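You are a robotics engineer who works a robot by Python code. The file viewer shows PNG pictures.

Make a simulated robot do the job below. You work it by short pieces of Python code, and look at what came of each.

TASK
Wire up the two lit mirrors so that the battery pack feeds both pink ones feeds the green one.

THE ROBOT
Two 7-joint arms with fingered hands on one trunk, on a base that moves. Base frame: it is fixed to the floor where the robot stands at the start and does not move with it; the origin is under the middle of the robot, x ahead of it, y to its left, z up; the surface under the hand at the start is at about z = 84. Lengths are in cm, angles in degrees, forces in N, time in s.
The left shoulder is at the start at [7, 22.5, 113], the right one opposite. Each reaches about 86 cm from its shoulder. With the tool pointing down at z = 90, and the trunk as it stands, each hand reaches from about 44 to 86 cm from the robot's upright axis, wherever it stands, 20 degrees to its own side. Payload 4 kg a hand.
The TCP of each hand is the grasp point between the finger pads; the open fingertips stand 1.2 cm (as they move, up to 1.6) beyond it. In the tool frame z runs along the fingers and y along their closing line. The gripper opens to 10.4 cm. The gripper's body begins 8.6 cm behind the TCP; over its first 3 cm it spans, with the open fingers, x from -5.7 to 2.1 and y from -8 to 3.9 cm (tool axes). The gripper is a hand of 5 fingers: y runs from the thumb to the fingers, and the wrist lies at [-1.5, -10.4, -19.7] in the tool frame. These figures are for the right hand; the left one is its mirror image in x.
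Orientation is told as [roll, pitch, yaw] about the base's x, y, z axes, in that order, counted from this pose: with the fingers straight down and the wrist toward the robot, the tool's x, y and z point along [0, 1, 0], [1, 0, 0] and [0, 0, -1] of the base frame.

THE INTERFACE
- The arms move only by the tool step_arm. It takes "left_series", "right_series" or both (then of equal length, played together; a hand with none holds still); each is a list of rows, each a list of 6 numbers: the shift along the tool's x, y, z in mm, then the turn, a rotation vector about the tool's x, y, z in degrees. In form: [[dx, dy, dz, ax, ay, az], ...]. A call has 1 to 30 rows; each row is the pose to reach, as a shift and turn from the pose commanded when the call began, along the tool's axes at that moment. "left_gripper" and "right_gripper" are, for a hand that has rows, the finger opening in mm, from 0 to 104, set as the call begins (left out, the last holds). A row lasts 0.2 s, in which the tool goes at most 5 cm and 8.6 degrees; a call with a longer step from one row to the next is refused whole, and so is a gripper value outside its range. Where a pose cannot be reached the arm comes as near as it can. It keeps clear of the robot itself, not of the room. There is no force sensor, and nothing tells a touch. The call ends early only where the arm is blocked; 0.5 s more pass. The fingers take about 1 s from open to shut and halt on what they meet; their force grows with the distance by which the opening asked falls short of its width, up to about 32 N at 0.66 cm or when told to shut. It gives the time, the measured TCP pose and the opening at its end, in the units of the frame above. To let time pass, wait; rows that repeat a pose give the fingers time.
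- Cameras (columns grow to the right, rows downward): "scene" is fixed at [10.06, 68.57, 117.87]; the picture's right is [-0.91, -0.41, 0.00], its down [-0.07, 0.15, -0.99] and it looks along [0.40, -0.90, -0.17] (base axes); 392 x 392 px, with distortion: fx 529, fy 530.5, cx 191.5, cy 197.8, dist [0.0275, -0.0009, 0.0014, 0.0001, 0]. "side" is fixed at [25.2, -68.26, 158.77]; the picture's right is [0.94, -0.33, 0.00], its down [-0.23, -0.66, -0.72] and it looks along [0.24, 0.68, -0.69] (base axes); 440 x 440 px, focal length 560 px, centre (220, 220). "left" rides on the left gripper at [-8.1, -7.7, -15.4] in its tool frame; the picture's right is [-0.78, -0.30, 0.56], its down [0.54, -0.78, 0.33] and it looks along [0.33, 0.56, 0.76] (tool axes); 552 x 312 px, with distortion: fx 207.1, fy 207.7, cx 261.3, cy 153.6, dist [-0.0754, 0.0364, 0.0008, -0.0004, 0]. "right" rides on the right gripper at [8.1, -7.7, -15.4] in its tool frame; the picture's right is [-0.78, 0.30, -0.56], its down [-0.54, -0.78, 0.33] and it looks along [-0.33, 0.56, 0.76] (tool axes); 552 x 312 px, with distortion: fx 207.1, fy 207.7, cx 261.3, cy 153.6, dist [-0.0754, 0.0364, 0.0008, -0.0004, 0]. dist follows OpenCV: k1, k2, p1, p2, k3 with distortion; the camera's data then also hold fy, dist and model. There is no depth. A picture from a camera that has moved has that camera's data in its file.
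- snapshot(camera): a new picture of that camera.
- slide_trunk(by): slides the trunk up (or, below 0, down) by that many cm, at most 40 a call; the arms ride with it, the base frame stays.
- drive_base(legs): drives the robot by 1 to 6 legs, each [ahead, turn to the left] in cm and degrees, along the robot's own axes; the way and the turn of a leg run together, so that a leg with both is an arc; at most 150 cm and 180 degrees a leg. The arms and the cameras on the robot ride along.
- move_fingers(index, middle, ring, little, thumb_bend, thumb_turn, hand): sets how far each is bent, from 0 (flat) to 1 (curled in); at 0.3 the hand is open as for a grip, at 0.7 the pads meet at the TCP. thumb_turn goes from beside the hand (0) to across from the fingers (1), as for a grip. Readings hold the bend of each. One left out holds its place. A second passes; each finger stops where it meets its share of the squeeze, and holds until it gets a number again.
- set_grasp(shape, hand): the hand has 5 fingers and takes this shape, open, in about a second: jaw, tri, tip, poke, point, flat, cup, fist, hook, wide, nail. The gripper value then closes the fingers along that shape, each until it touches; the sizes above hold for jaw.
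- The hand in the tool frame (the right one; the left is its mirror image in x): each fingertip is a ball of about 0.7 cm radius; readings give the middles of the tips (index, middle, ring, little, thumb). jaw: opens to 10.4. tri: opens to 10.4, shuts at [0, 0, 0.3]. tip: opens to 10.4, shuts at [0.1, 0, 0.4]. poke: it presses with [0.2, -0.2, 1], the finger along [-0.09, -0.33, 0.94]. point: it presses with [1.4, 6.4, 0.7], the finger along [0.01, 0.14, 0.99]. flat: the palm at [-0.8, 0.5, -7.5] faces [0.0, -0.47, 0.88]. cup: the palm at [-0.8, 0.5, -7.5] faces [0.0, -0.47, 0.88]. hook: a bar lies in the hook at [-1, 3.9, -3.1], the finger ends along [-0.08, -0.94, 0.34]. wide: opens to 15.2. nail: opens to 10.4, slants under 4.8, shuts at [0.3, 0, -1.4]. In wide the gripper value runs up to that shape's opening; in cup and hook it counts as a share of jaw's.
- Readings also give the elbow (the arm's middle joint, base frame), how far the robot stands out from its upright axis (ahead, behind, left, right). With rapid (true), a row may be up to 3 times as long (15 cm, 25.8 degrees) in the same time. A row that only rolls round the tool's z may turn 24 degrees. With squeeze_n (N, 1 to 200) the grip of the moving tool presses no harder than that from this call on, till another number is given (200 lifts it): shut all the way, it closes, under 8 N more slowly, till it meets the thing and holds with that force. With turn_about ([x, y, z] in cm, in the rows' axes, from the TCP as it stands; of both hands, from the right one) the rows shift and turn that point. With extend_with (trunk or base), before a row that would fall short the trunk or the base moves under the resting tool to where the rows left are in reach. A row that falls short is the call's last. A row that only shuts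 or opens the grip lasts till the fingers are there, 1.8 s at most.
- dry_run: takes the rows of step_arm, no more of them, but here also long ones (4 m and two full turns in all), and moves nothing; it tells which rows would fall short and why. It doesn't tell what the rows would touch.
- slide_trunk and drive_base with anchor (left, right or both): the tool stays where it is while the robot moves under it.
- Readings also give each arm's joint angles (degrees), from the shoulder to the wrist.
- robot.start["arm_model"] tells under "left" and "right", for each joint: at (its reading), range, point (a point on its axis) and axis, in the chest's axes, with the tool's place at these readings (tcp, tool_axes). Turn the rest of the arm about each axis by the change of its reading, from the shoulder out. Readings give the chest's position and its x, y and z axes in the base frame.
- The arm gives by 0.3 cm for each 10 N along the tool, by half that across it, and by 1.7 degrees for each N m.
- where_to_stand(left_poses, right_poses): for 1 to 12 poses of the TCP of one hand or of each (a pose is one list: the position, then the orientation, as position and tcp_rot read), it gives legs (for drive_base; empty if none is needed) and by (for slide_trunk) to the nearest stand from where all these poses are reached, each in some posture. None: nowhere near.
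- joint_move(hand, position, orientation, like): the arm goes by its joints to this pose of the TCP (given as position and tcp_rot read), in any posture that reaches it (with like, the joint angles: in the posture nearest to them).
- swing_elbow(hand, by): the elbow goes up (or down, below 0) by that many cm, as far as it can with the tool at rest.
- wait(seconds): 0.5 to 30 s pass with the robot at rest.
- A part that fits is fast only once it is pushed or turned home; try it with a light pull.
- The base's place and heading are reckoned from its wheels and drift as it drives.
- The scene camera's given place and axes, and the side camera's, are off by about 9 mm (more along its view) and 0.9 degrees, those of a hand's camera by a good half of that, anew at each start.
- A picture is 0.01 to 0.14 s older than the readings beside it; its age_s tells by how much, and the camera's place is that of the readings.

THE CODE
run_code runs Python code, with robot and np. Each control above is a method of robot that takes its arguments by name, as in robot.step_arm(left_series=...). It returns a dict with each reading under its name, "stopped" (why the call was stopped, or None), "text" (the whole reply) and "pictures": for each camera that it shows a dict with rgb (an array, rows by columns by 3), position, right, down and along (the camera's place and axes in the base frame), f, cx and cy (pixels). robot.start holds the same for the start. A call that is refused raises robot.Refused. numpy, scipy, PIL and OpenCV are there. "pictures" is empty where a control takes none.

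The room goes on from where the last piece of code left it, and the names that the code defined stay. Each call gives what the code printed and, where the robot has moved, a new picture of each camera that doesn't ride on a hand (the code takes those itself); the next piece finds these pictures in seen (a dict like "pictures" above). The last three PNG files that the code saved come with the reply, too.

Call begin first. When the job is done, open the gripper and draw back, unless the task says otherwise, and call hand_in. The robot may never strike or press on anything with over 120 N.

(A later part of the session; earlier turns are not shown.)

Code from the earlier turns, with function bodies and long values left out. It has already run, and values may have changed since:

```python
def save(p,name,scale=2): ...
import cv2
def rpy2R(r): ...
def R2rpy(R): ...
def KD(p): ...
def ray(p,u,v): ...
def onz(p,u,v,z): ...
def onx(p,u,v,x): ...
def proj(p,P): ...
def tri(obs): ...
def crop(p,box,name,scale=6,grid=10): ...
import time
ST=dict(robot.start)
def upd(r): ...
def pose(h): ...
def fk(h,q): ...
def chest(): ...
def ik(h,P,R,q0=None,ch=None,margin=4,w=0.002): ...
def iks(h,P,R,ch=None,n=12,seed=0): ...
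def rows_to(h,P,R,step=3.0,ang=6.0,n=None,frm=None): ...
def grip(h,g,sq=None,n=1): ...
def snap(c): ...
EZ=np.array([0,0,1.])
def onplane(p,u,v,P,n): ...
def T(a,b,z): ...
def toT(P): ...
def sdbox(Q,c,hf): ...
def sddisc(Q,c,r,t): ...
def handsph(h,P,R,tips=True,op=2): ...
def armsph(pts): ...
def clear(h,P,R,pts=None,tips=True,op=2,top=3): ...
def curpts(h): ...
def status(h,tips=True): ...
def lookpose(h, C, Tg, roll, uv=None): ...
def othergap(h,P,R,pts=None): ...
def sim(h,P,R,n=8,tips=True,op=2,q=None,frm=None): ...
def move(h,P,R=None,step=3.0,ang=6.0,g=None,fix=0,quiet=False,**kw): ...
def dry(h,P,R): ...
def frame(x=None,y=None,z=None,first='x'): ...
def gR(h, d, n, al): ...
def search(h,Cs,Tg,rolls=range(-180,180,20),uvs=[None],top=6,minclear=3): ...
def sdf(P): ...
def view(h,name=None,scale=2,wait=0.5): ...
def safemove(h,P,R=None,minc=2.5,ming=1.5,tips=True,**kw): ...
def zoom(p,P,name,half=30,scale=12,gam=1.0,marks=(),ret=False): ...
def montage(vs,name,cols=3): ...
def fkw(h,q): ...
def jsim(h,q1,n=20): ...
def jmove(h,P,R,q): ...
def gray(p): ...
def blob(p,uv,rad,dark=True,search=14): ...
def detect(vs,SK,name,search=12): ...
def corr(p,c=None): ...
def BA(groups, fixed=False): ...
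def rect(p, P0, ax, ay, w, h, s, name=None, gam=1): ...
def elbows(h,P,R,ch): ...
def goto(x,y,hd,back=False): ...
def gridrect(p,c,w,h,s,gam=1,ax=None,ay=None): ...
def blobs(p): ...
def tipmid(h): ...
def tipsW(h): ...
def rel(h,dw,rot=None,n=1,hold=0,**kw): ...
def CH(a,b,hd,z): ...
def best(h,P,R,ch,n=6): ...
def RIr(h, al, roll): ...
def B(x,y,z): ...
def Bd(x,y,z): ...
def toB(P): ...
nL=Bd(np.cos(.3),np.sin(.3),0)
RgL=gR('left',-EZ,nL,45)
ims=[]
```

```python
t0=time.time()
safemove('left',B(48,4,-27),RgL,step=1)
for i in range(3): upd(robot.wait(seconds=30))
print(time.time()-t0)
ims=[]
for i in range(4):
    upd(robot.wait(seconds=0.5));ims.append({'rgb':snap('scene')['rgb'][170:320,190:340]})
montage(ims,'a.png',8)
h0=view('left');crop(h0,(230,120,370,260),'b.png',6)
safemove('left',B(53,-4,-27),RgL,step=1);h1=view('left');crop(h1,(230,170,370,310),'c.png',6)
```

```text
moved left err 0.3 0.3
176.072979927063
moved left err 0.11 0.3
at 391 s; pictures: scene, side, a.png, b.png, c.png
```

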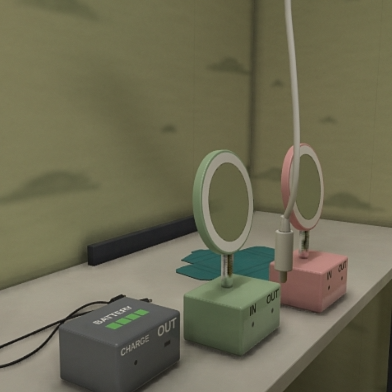

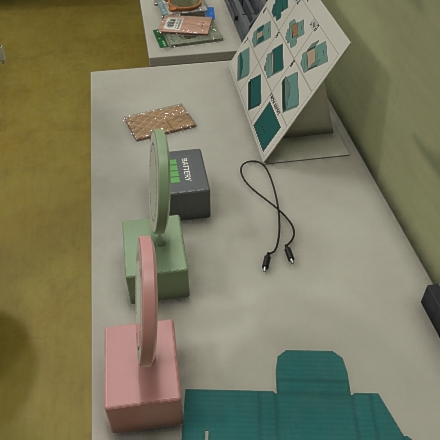

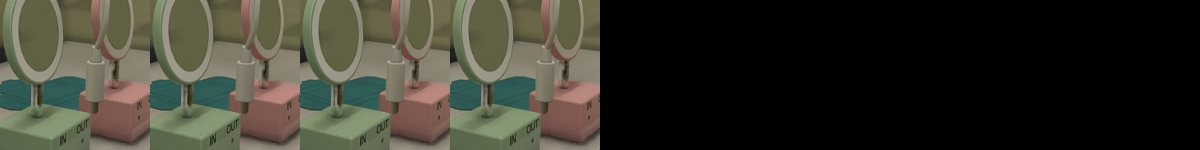

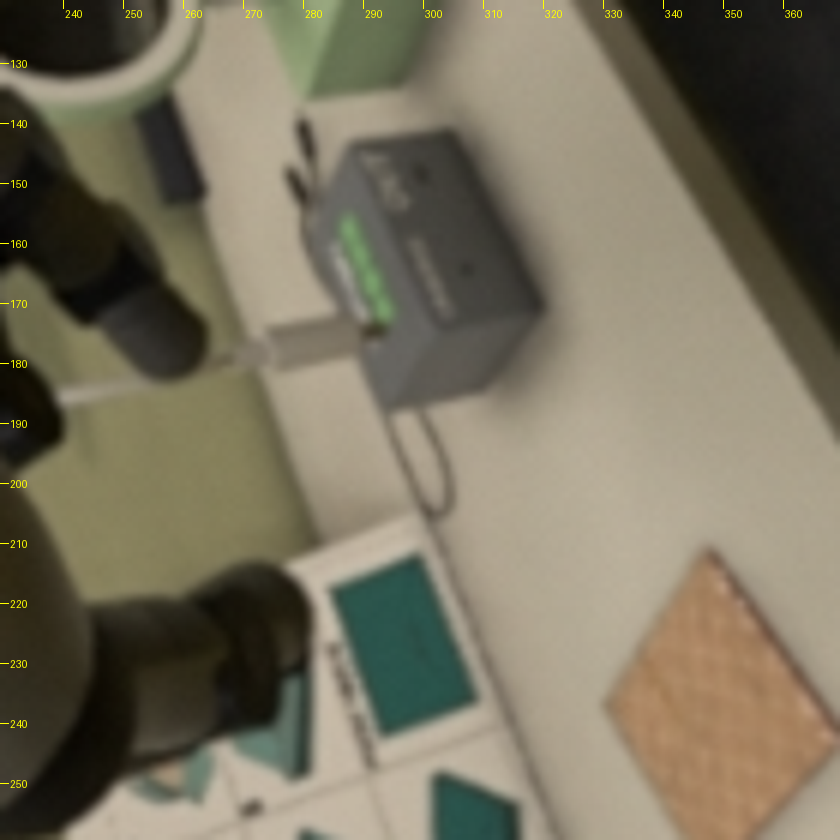

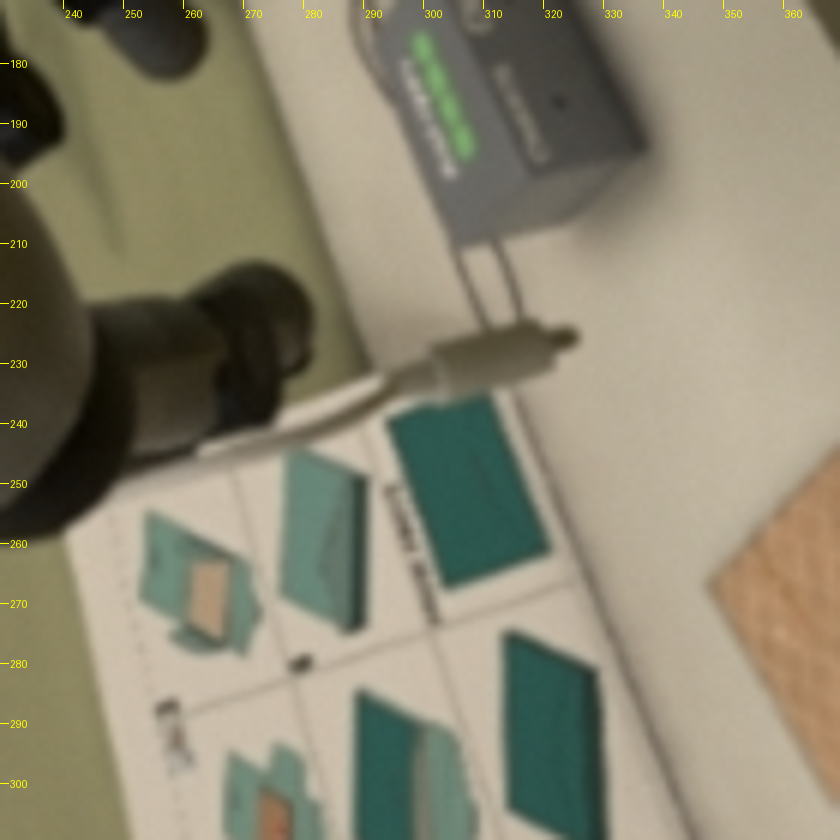

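```python
Gp,e=tri([(corr(h0),281.8,176.3),(corr(h1),311.5,229.3)]);print(toB(Gp),e,toB(pose('left')[0]))
print(toB(tri([(corr(h0),294,174.5),(corr(h1),325.5,225.5)])[0]))
G=Gp+[0,0,.2];offL=np.array([0,-0.08,0.33])
P,R=pose('left')
safemove('left',B(49,-3,-29),RgL,step=1)
safemove('left',G-5*nL-RgL@offL,RgL,step=1,fix=1);h2=view('left');zoom(corr(h2),G,'a.png',45,10,gam=.7,marks=[Gp,*tipsW('left')])
```

```text
[ 60.76   0.26 -34.42] [0.1, 0.1] [ 52.89  -3.96 -27.05]
[ 61.02   0.3  -36.63]
moved left err 0.24 0.4
moved left err 0.15 0.4
at 398 s; pictures: scene, side, a.png
```

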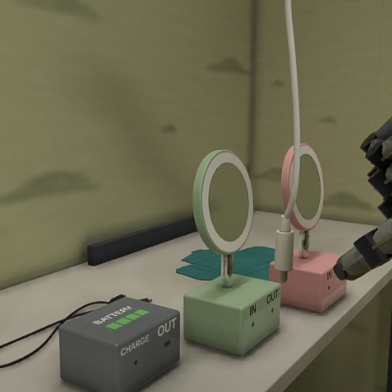

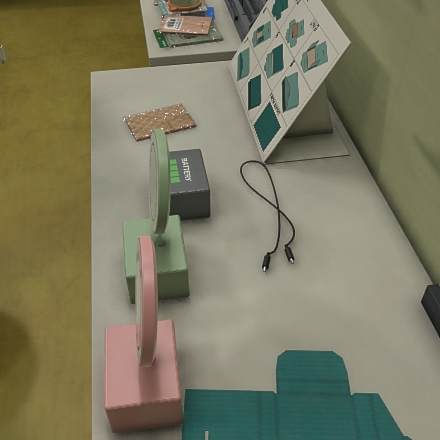

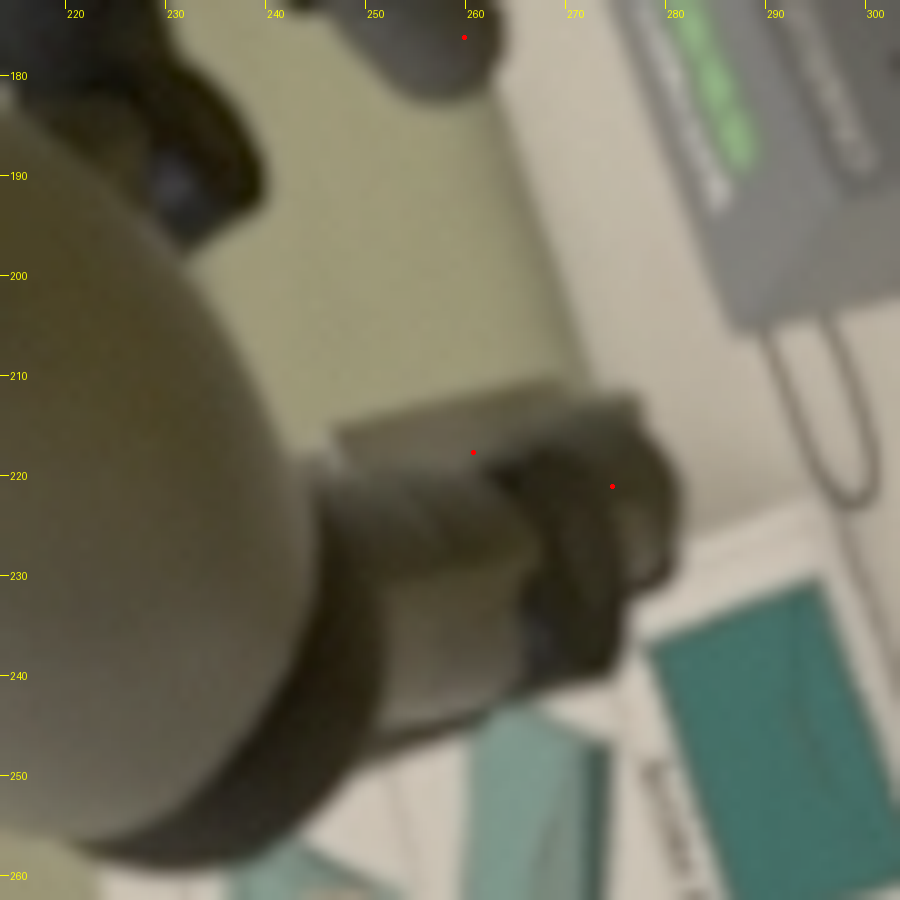

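```python
G=Gp+[0,0,.55]
safemove('left',G-1.5*nL-RgL@offL,RgL,step=.7,fix=1);h3=view('left');zoom(corr(h3),G,'a.png',45,10,gam=.7,marks=[Gp,*tipsW('left')])
s=snap('scene');crop(s,(240,150,392,310),'b.png',6)
```

```text
moved left err 0.13 0.3
at 403 s; pictures: scene, side, a.png, b.png
```

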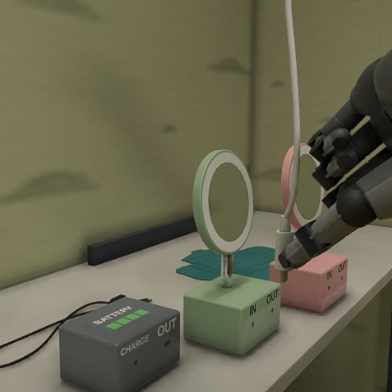

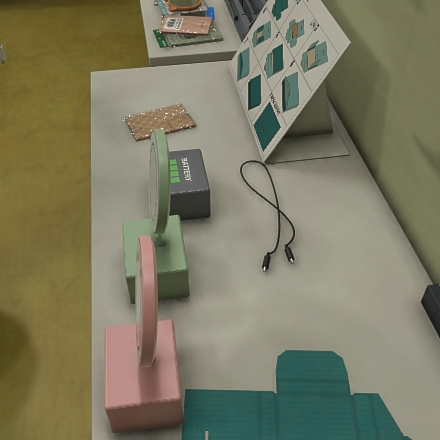

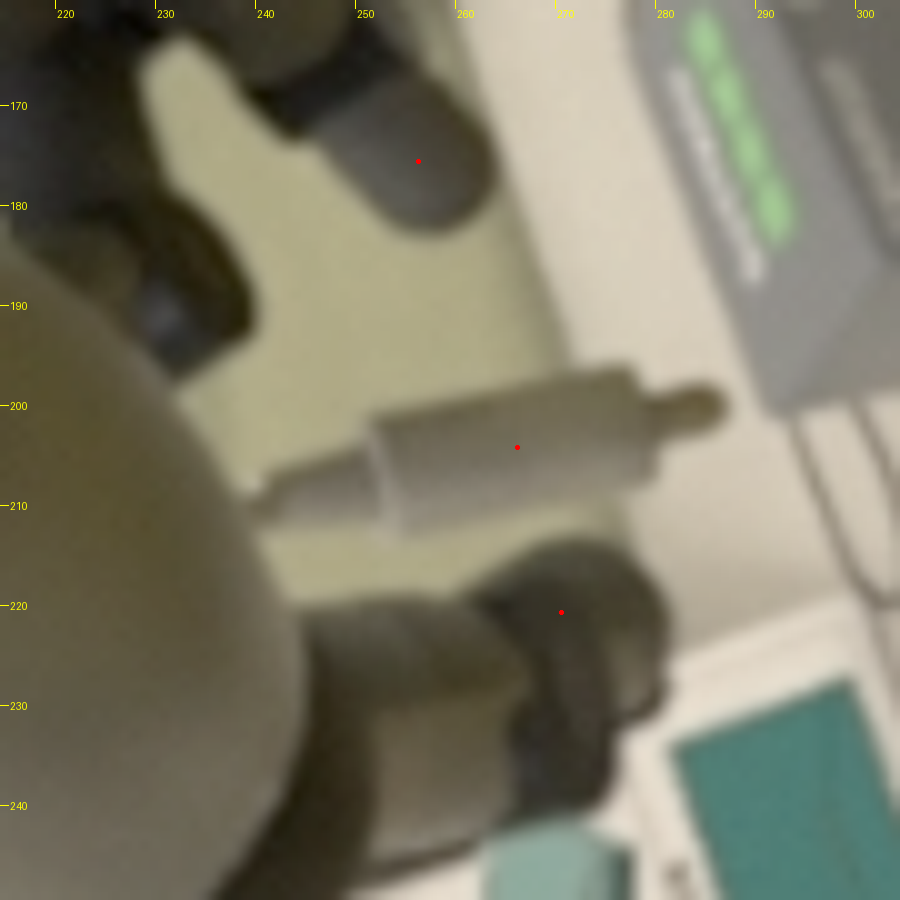

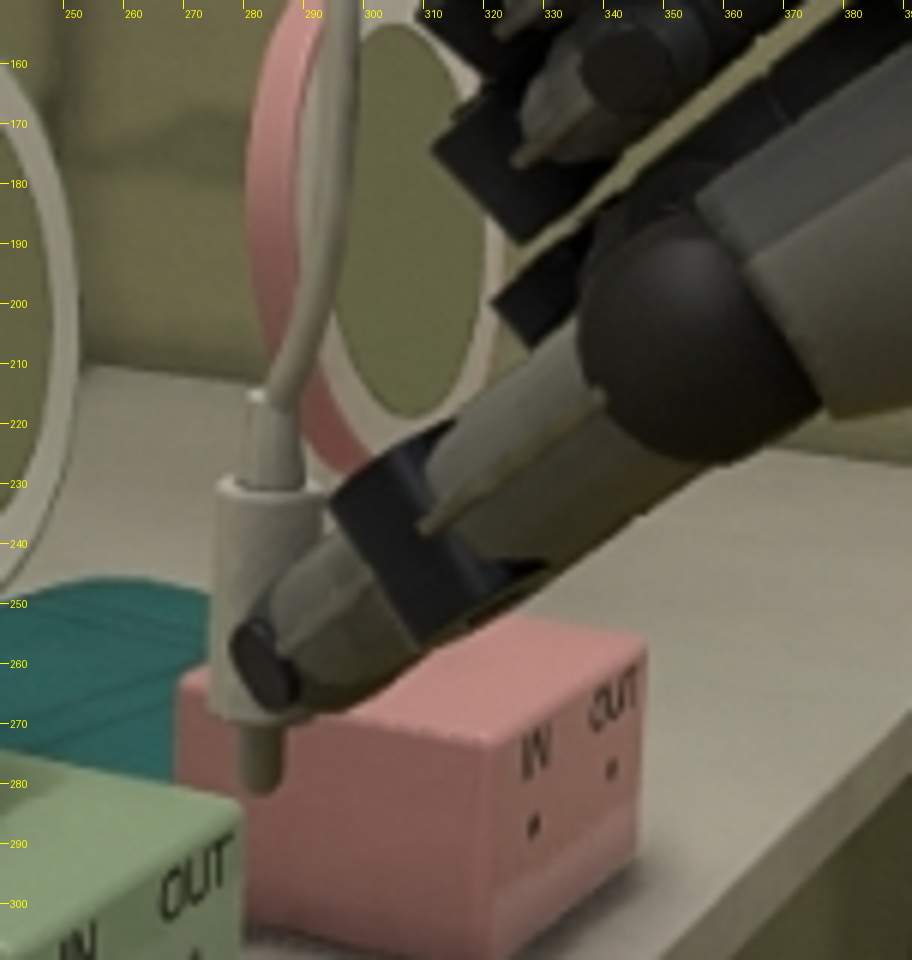

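```python
Gp,e=tri([(corr(h0),281.8,176.3),(corr(h1),311.5,229.3),(corr(h3),265.8,204.5)]);print(toB(Gp),e)
G=Gp+[0,0,.3]
safemove('left',G-RgL@offL,RgL,step=.5,fix=1);h4=view('left');zoom(corr(h4),G,'a.png',45,10,gam=.7,marks=[Gp,*tipsW('left')])
s=snap('scene');crop(s,(220,150,372,310),'b.png',6)
```

```text
[ 60.68   0.26 -34.38] [0.11, 0.09, 0.03]
moved left err 0.12 0.4
at 408 s; pictures: scene, side, a.png, b.png
```

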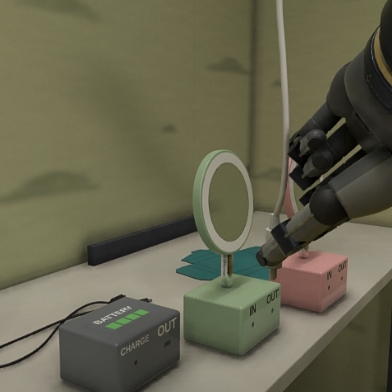

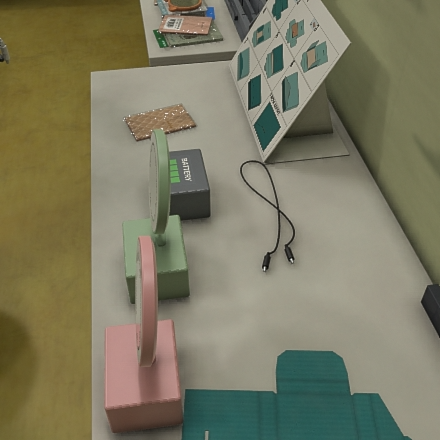

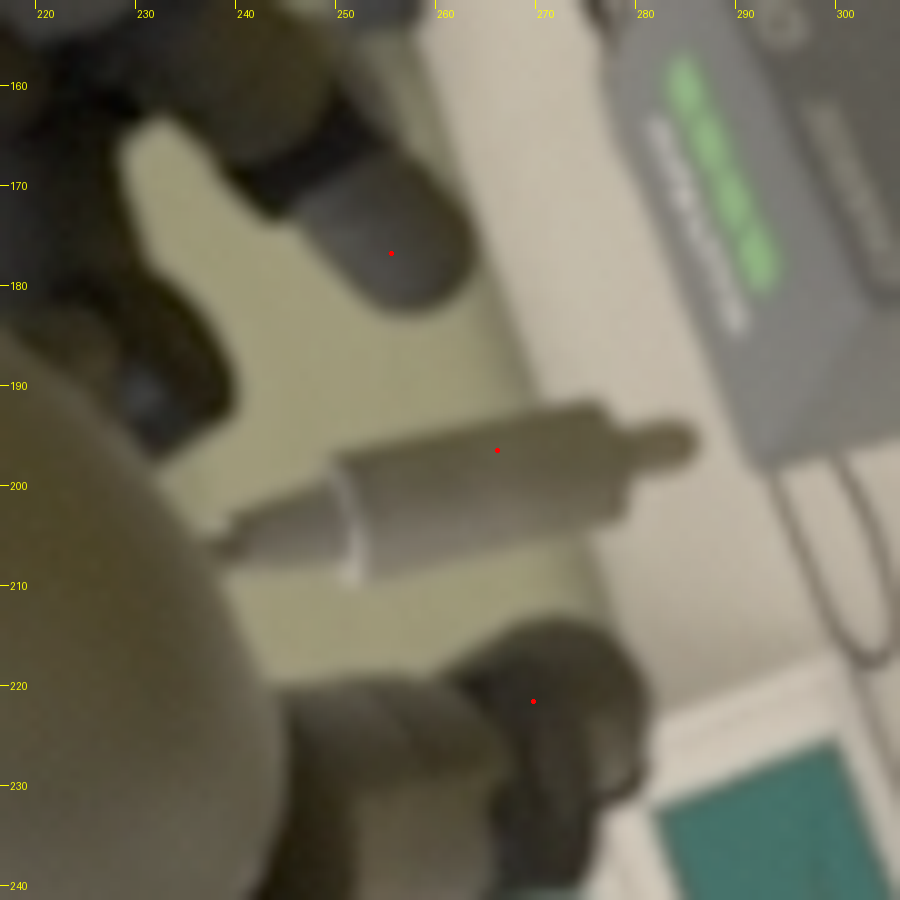

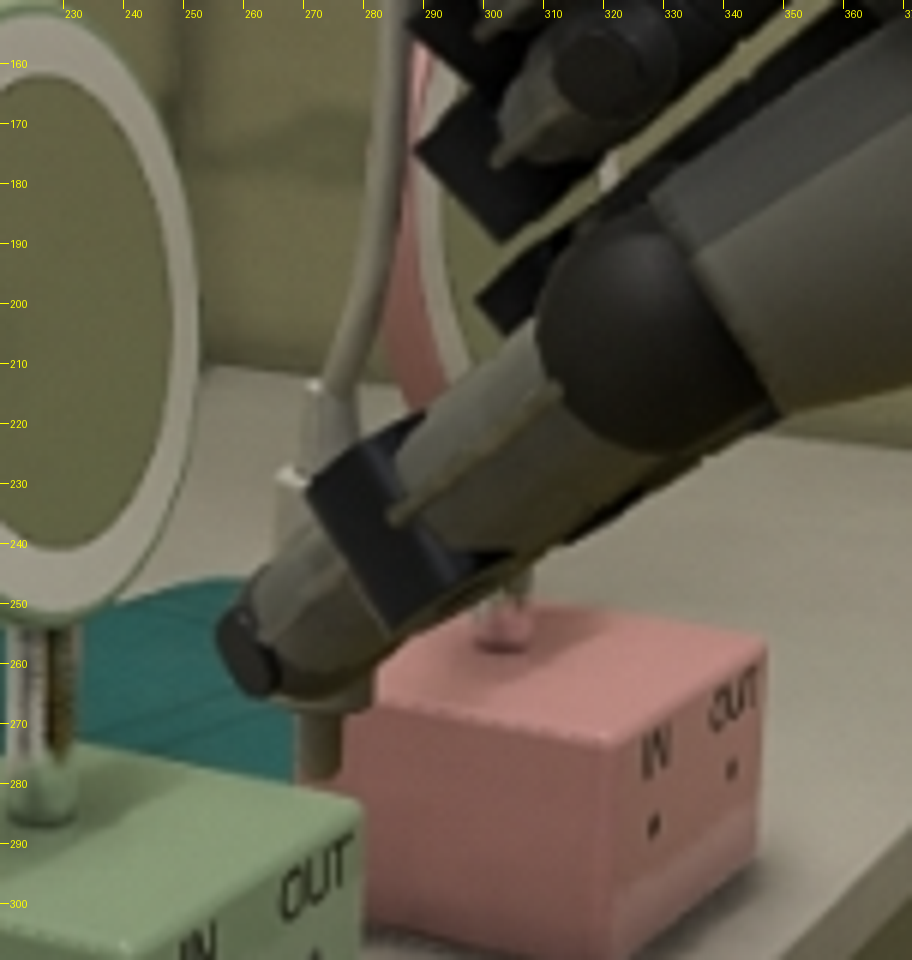

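```python
def shifted(cam,P,uv):
    q=dict(cam);o,w=ray(cam,*uv);d=np.array(P)-o;q['position']=o+d-w*(d@w);return q
sc=shifted(s,Gp,(284,249.5));print(sc['position']-s['position'])
G2,e=tri([(sc,274,248.3),(corr(h4),264,200.5)]);print(toB(G2),e)
P,R=pose('left');g=R.T@(G2-P)-offL;print('tool',g,'n',(R@g)@nL,'up',(R@g)[2])
print(proj(sc,np.array(tipsW('left'))))
```

```text
[-0.61 -0.34  0.7 ]
[ 61.4    0.47 -34.35] [0.05, 0.05]
tool [0.2  0.01 0.69] n 0.629710959819326 up -0.34551181378294527
[[293.94 238.47]
 [270.1  250.97]]
at 408 s; pictures: none, as the robot has not moved
```

```python
RgL=gR('left',-EZ,nL,37)
G=Gp+[0,0,.3]
move('left',G-RgL@offL,RgL,step=.3,ang=.7);upd(robot.wait(seconds=6))
h4=view('left');zoom(corr(h4),G,'a.png',45,10,gam=.7,marks=[Gp,*tipsW('left')])
ims=[]
for i in range(4):
    upd(robot.wait(seconds=0.5));ims.append({'rgb':cv2.resize(np.ascontiguousarray(snap('scene')['rgb'][130:300,240:340]),None,fx=4,fy=4,interpolation=cv2.INTER_CUBIC)})
montage(ims,'b.png',4)
```

```text
moved left err 0.2 0.4
at 422 s; pictures: scene, side, a.png, b.png
```

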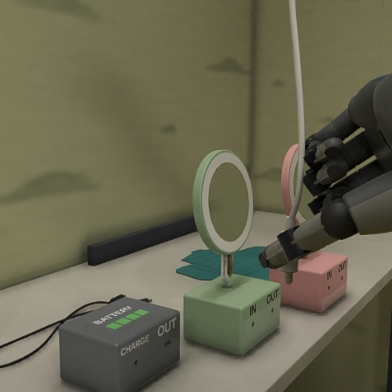

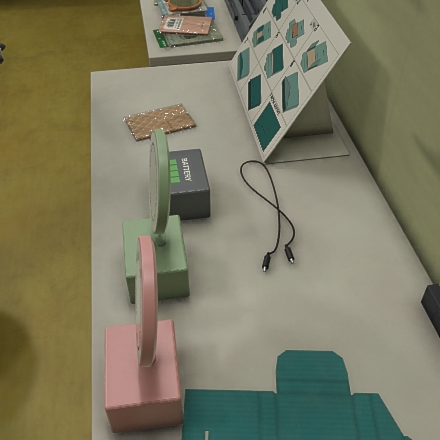

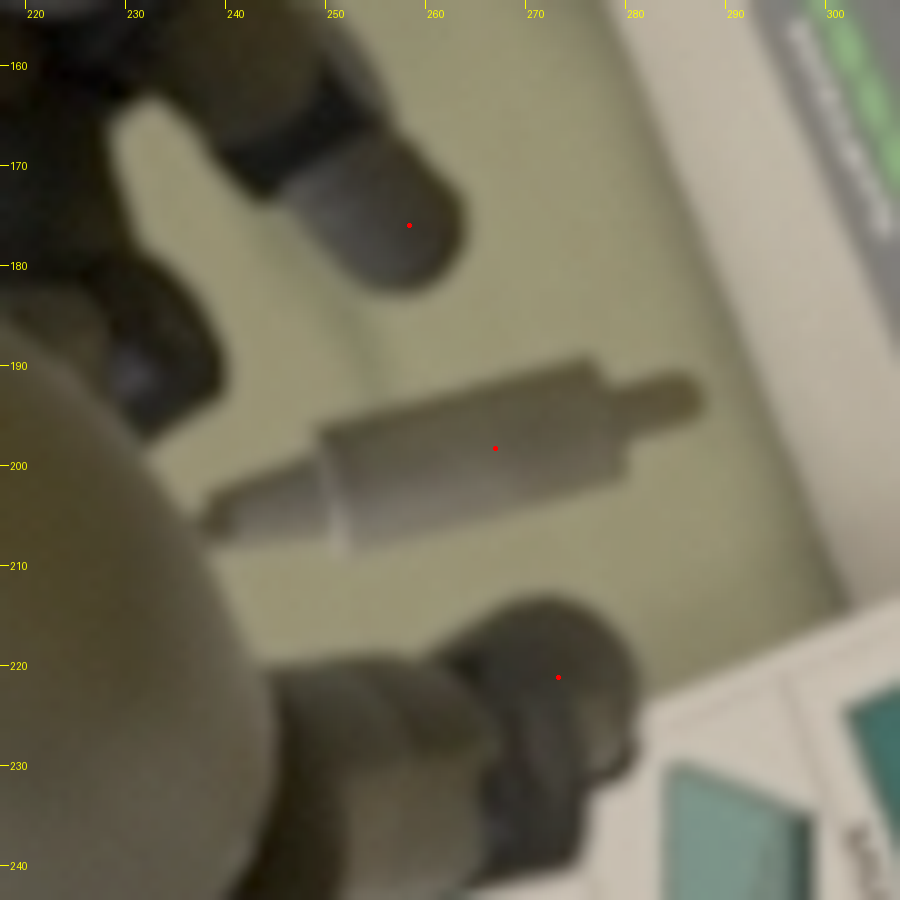

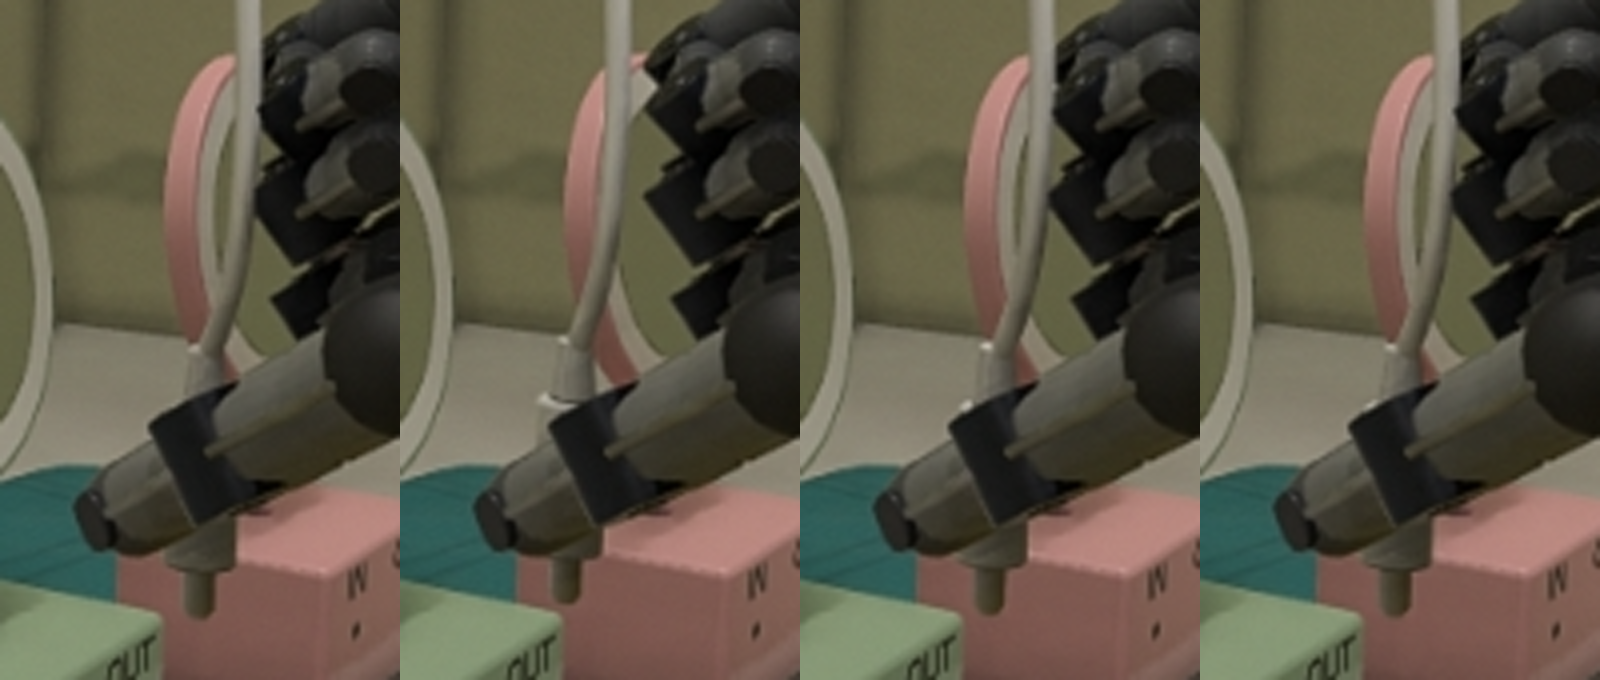

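```python
RgL=gR('left',-EZ,nL,39.5)
move('left',G-RgL@offL,RgL,step=.3,ang=.5);upd(robot.wait(seconds=25))
h4=view('left');zoom(corr(h4),G,'a.png',45,10,gam=.7,marks=[Gp,*tipsW('left')])
ims=[]
for i in range(4):
    upd(robot.wait(seconds=0.5));ims.append({'rgb':cv2.resize(np.ascontiguousarray(snap('scene')['rgb'][130:300,240:340]),None,fx=4,fy=4,interpolation=cv2.INTER_CUBIC)})
montage(ims,'b.png',4)
```

```text
moved left err 0.18 0.6
at 454 s; pictures: scene, side, a.png, b.png
```

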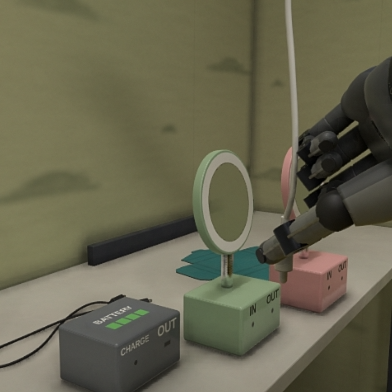

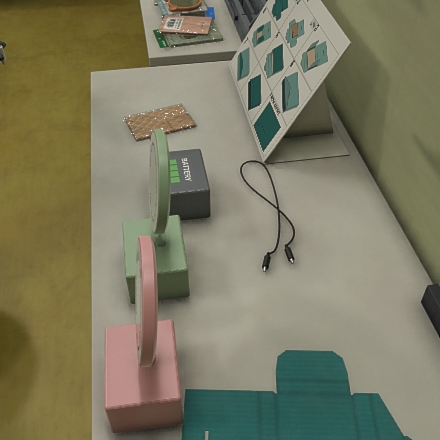

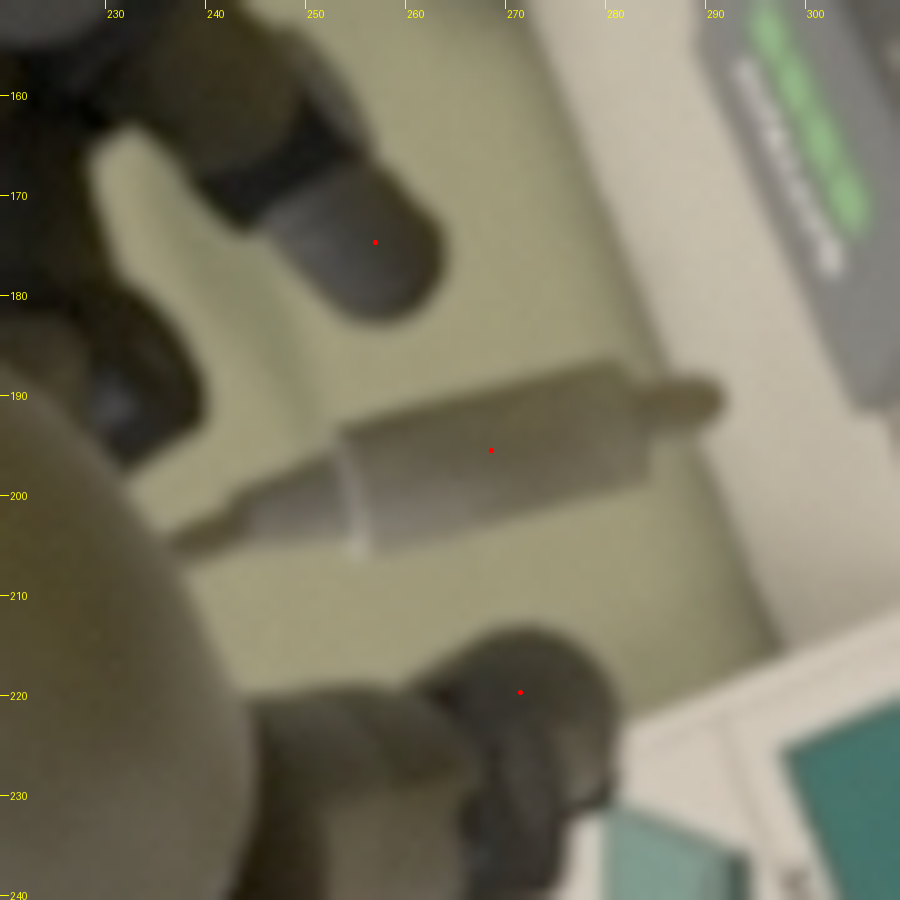

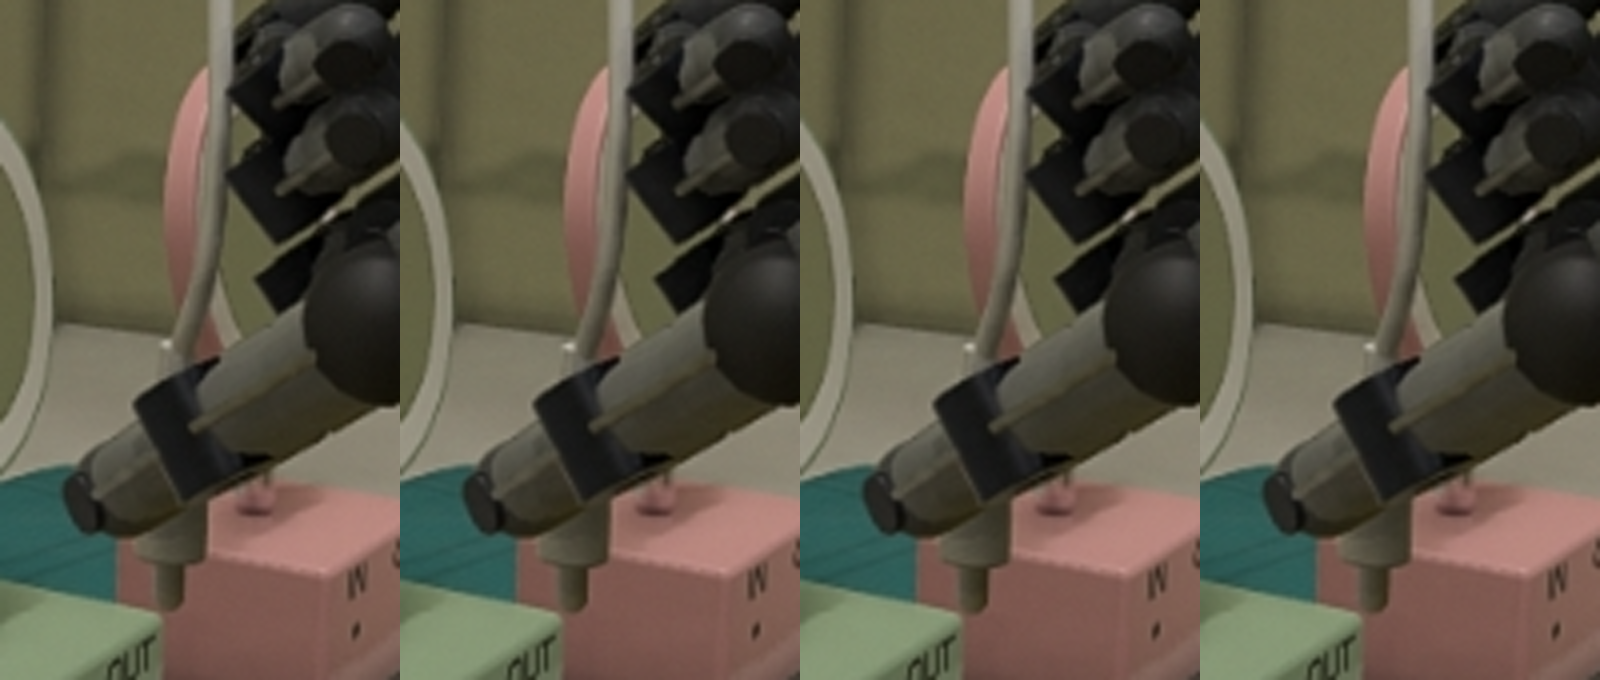

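```python
G2,e=tri([(sc,283.3,249.3),(corr(h4),268.7,196)]);P,R=pose('left');g=R.T@(G2-P)-offL;print('tool',g,'n',(R@g)@nL,'up',(R@g)[2])
rel('left',[0,0,-.2],n=2)
grip('left',18,n=3)
grip('left',0,sq=7,n=3);print(ST['left_opening'],ST['left_fingertips'])
h5=view('left');zoom(corr(h5),G,'a.png',45,10,gam=.7,marks=[*tipsW('left')])
grip('left',0,sq=25,n=3);print(ST['left_opening'],ST['left_fingertips'])
h5=view('left');zoom(corr(h5),G,'b.png',45,10,gam=.7,marks=[*tipsW('left')])
crop(snap('scene'),(220,150,372,310),'c.png',6)
```

```text
tool [-0.27 -0.04  0.39] n 0.13241245465414553 up -0.4593399476729307
1.27 [[-0.12, 1.0, 0.3], [0.82, -0.16, -5.75], [2.43, -0.55, -6.49], [3.69, -0.51, -7.06], [0.05, -1.15, 0.14]]
0.17 [[-0.14, 0.81, 0.31], [0.89, -0.51, -4.74], [2.48, -0.63, -5.67], [3.68, -0.85, -6.26], [0.09, -0.69, 0.34]]
at 462 s; pictures: scene, side, a.png, b.png, c.png
```

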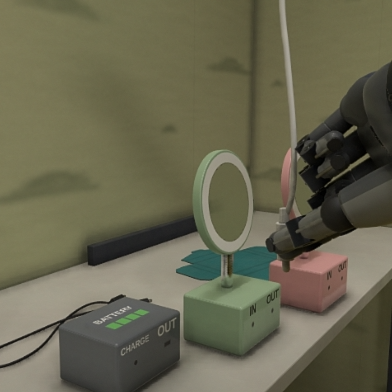

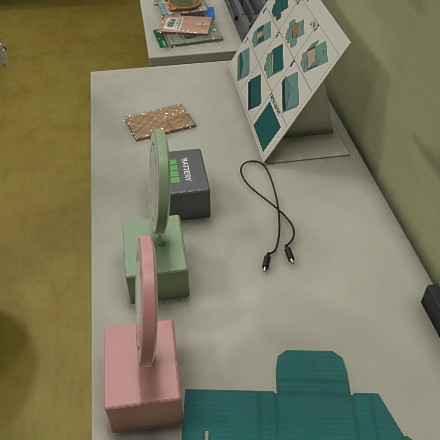

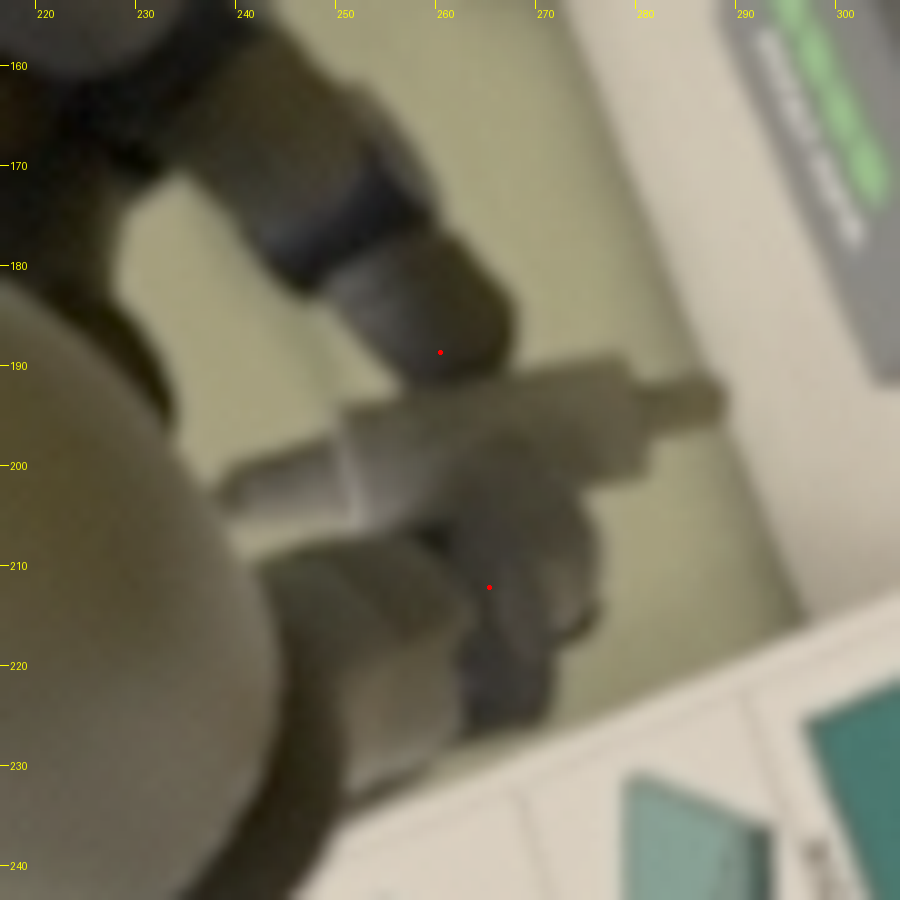

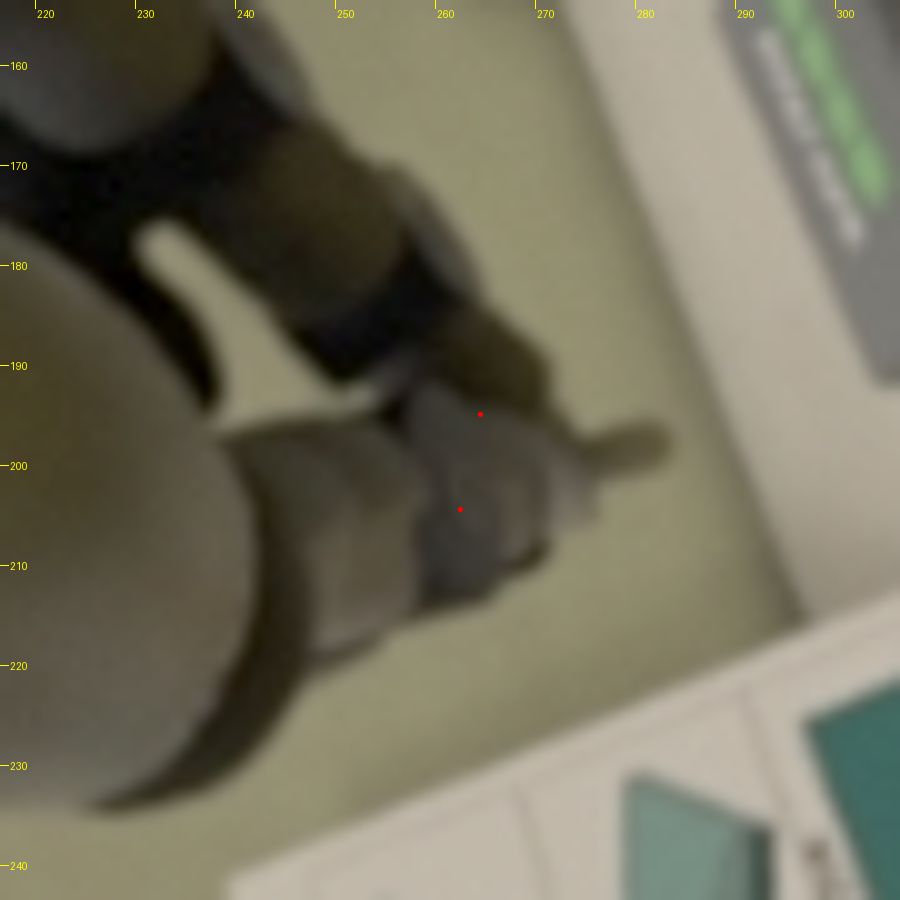

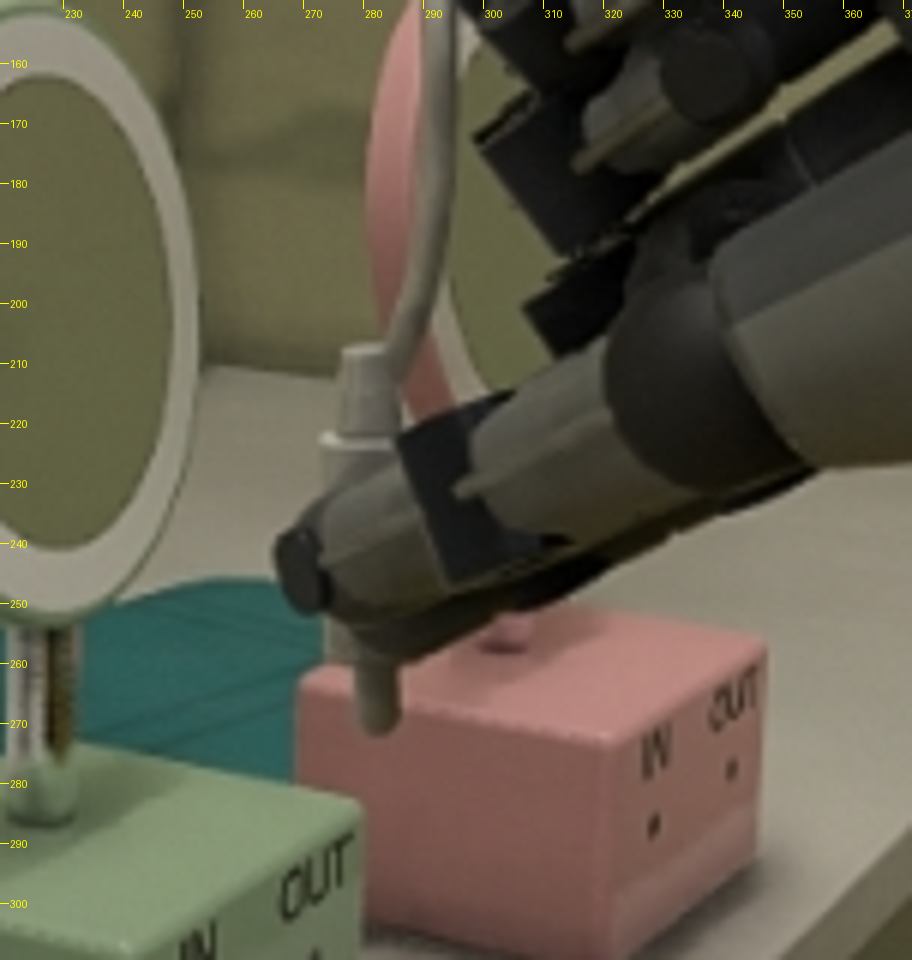

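```python
ims=[];ims2=[]
for i in range(4):
    upd(robot.wait(seconds=0.7));print(ST['left_opening'],ST['left_fingertips'][0],ST['left_fingertips'][4],ST['left_bend'])
    ims.append({'rgb':cv2.resize(np.ascontiguousarray(snap('scene')['rgb'][190:290,240:340]),None,fx=4,fy=4,interpolation=cv2.INTER_CUBIC)})
    ims2.append({'rgb':cv2.resize((255*(snap('left')['rgb'][160:240,220:300]/255.)**.6).astype(np.uint8),None,fx=5,fy=5,interpolation=cv2.INTER_CUBIC)})
montage(ims+ims2,'b.png',4)
```

```text
0.0 [-0.19, 0.38, 0.38] [0.45, -0.19, 0.21] [0.7, 1.0, 1.0, 1.0, 0.7, 1.0]
0.0 [-0.19, 0.38, 0.38] [0.45, -0.19, 0.21] [0.7, 1.0, 1.0, 1.0, 0.7, 1.0]
0.0 [-0.19, 0.38, 0.38] [0.45, -0.19, 0.21] [0.7, 1.0, 1.0, 1.0, 0.7, 1.0]
0.0 [-0.19, 0.38, 0.38] [0.45, -0.19, 0.21] [0.7, 1.0, 1.0, 1.0, 0.7, 1.0]
at 468 s; pictures: scene, side, b.png
```

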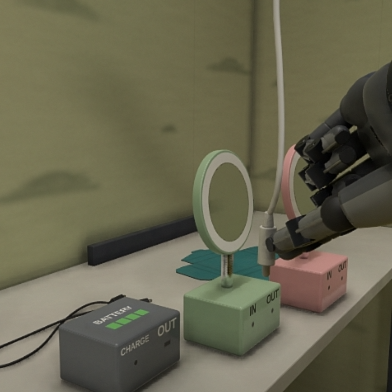

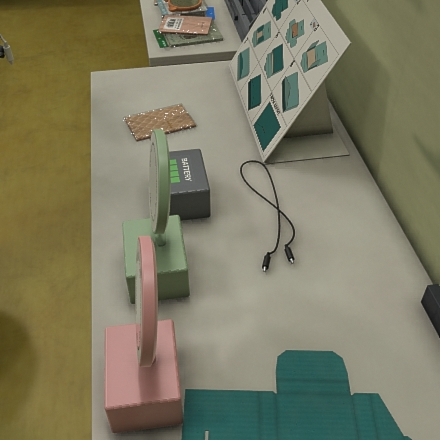

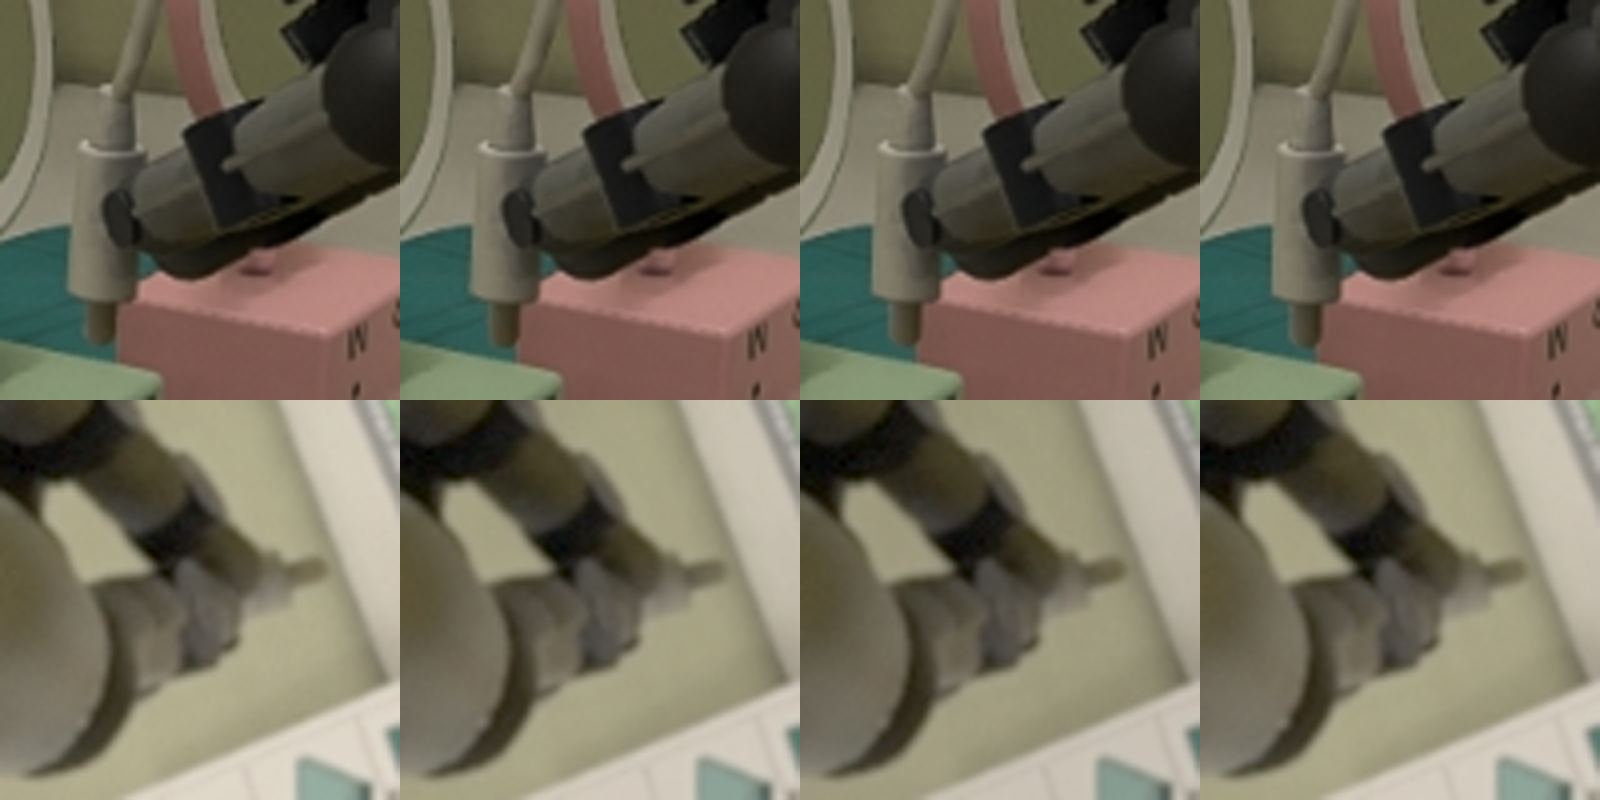

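```python
def duo(h='left',sbox=(240,190,340,290),hbox=None):
    if hbox is None: hbox=(220,160,300,240) if h=='left' else (215,150,295,230)
    a=cv2.resize((255*(snap('scene')['rgb'][sbox[1]:sbox[3],sbox[0]:sbox[2]]/255.)**.7).astype(np.uint8),(400,400),interpolation=cv2.INTER_CUBIC)
    b=cv2.resize((255*(snap(h)['rgb'][hbox[1]:hbox[3],hbox[0]:hbox[2]]/255.)**.6).astype(np.uint8),(400,400),interpolation=cv2.INTER_CUBIC)
    return {'rgb':np.vstack([a,b])}
def fing(h): print('op',ST[h+'_opening'],ST[h+'_fingertips'][0],ST[h+'_fingertips'][1],ST[h+'_fingertips'][4],ST[h+'_bend'])
grip('left',24,n=3);upd(robot.wait(seconds=25));ims=[duo()];upd(robot.wait(seconds=.8));ims.append(duo());fing('left')
montage(ims,'a.png',2)
```

```text
op 2.52 [-0.07, 1.93, 0.35] [0.88, -0.43, -4.6] [-0.08, -2.05, 0.31] [0.61, 0.93, 0.95, 0.96, 0.61, 1.0]
at 497 s; pictures: scene, side, a.png
```

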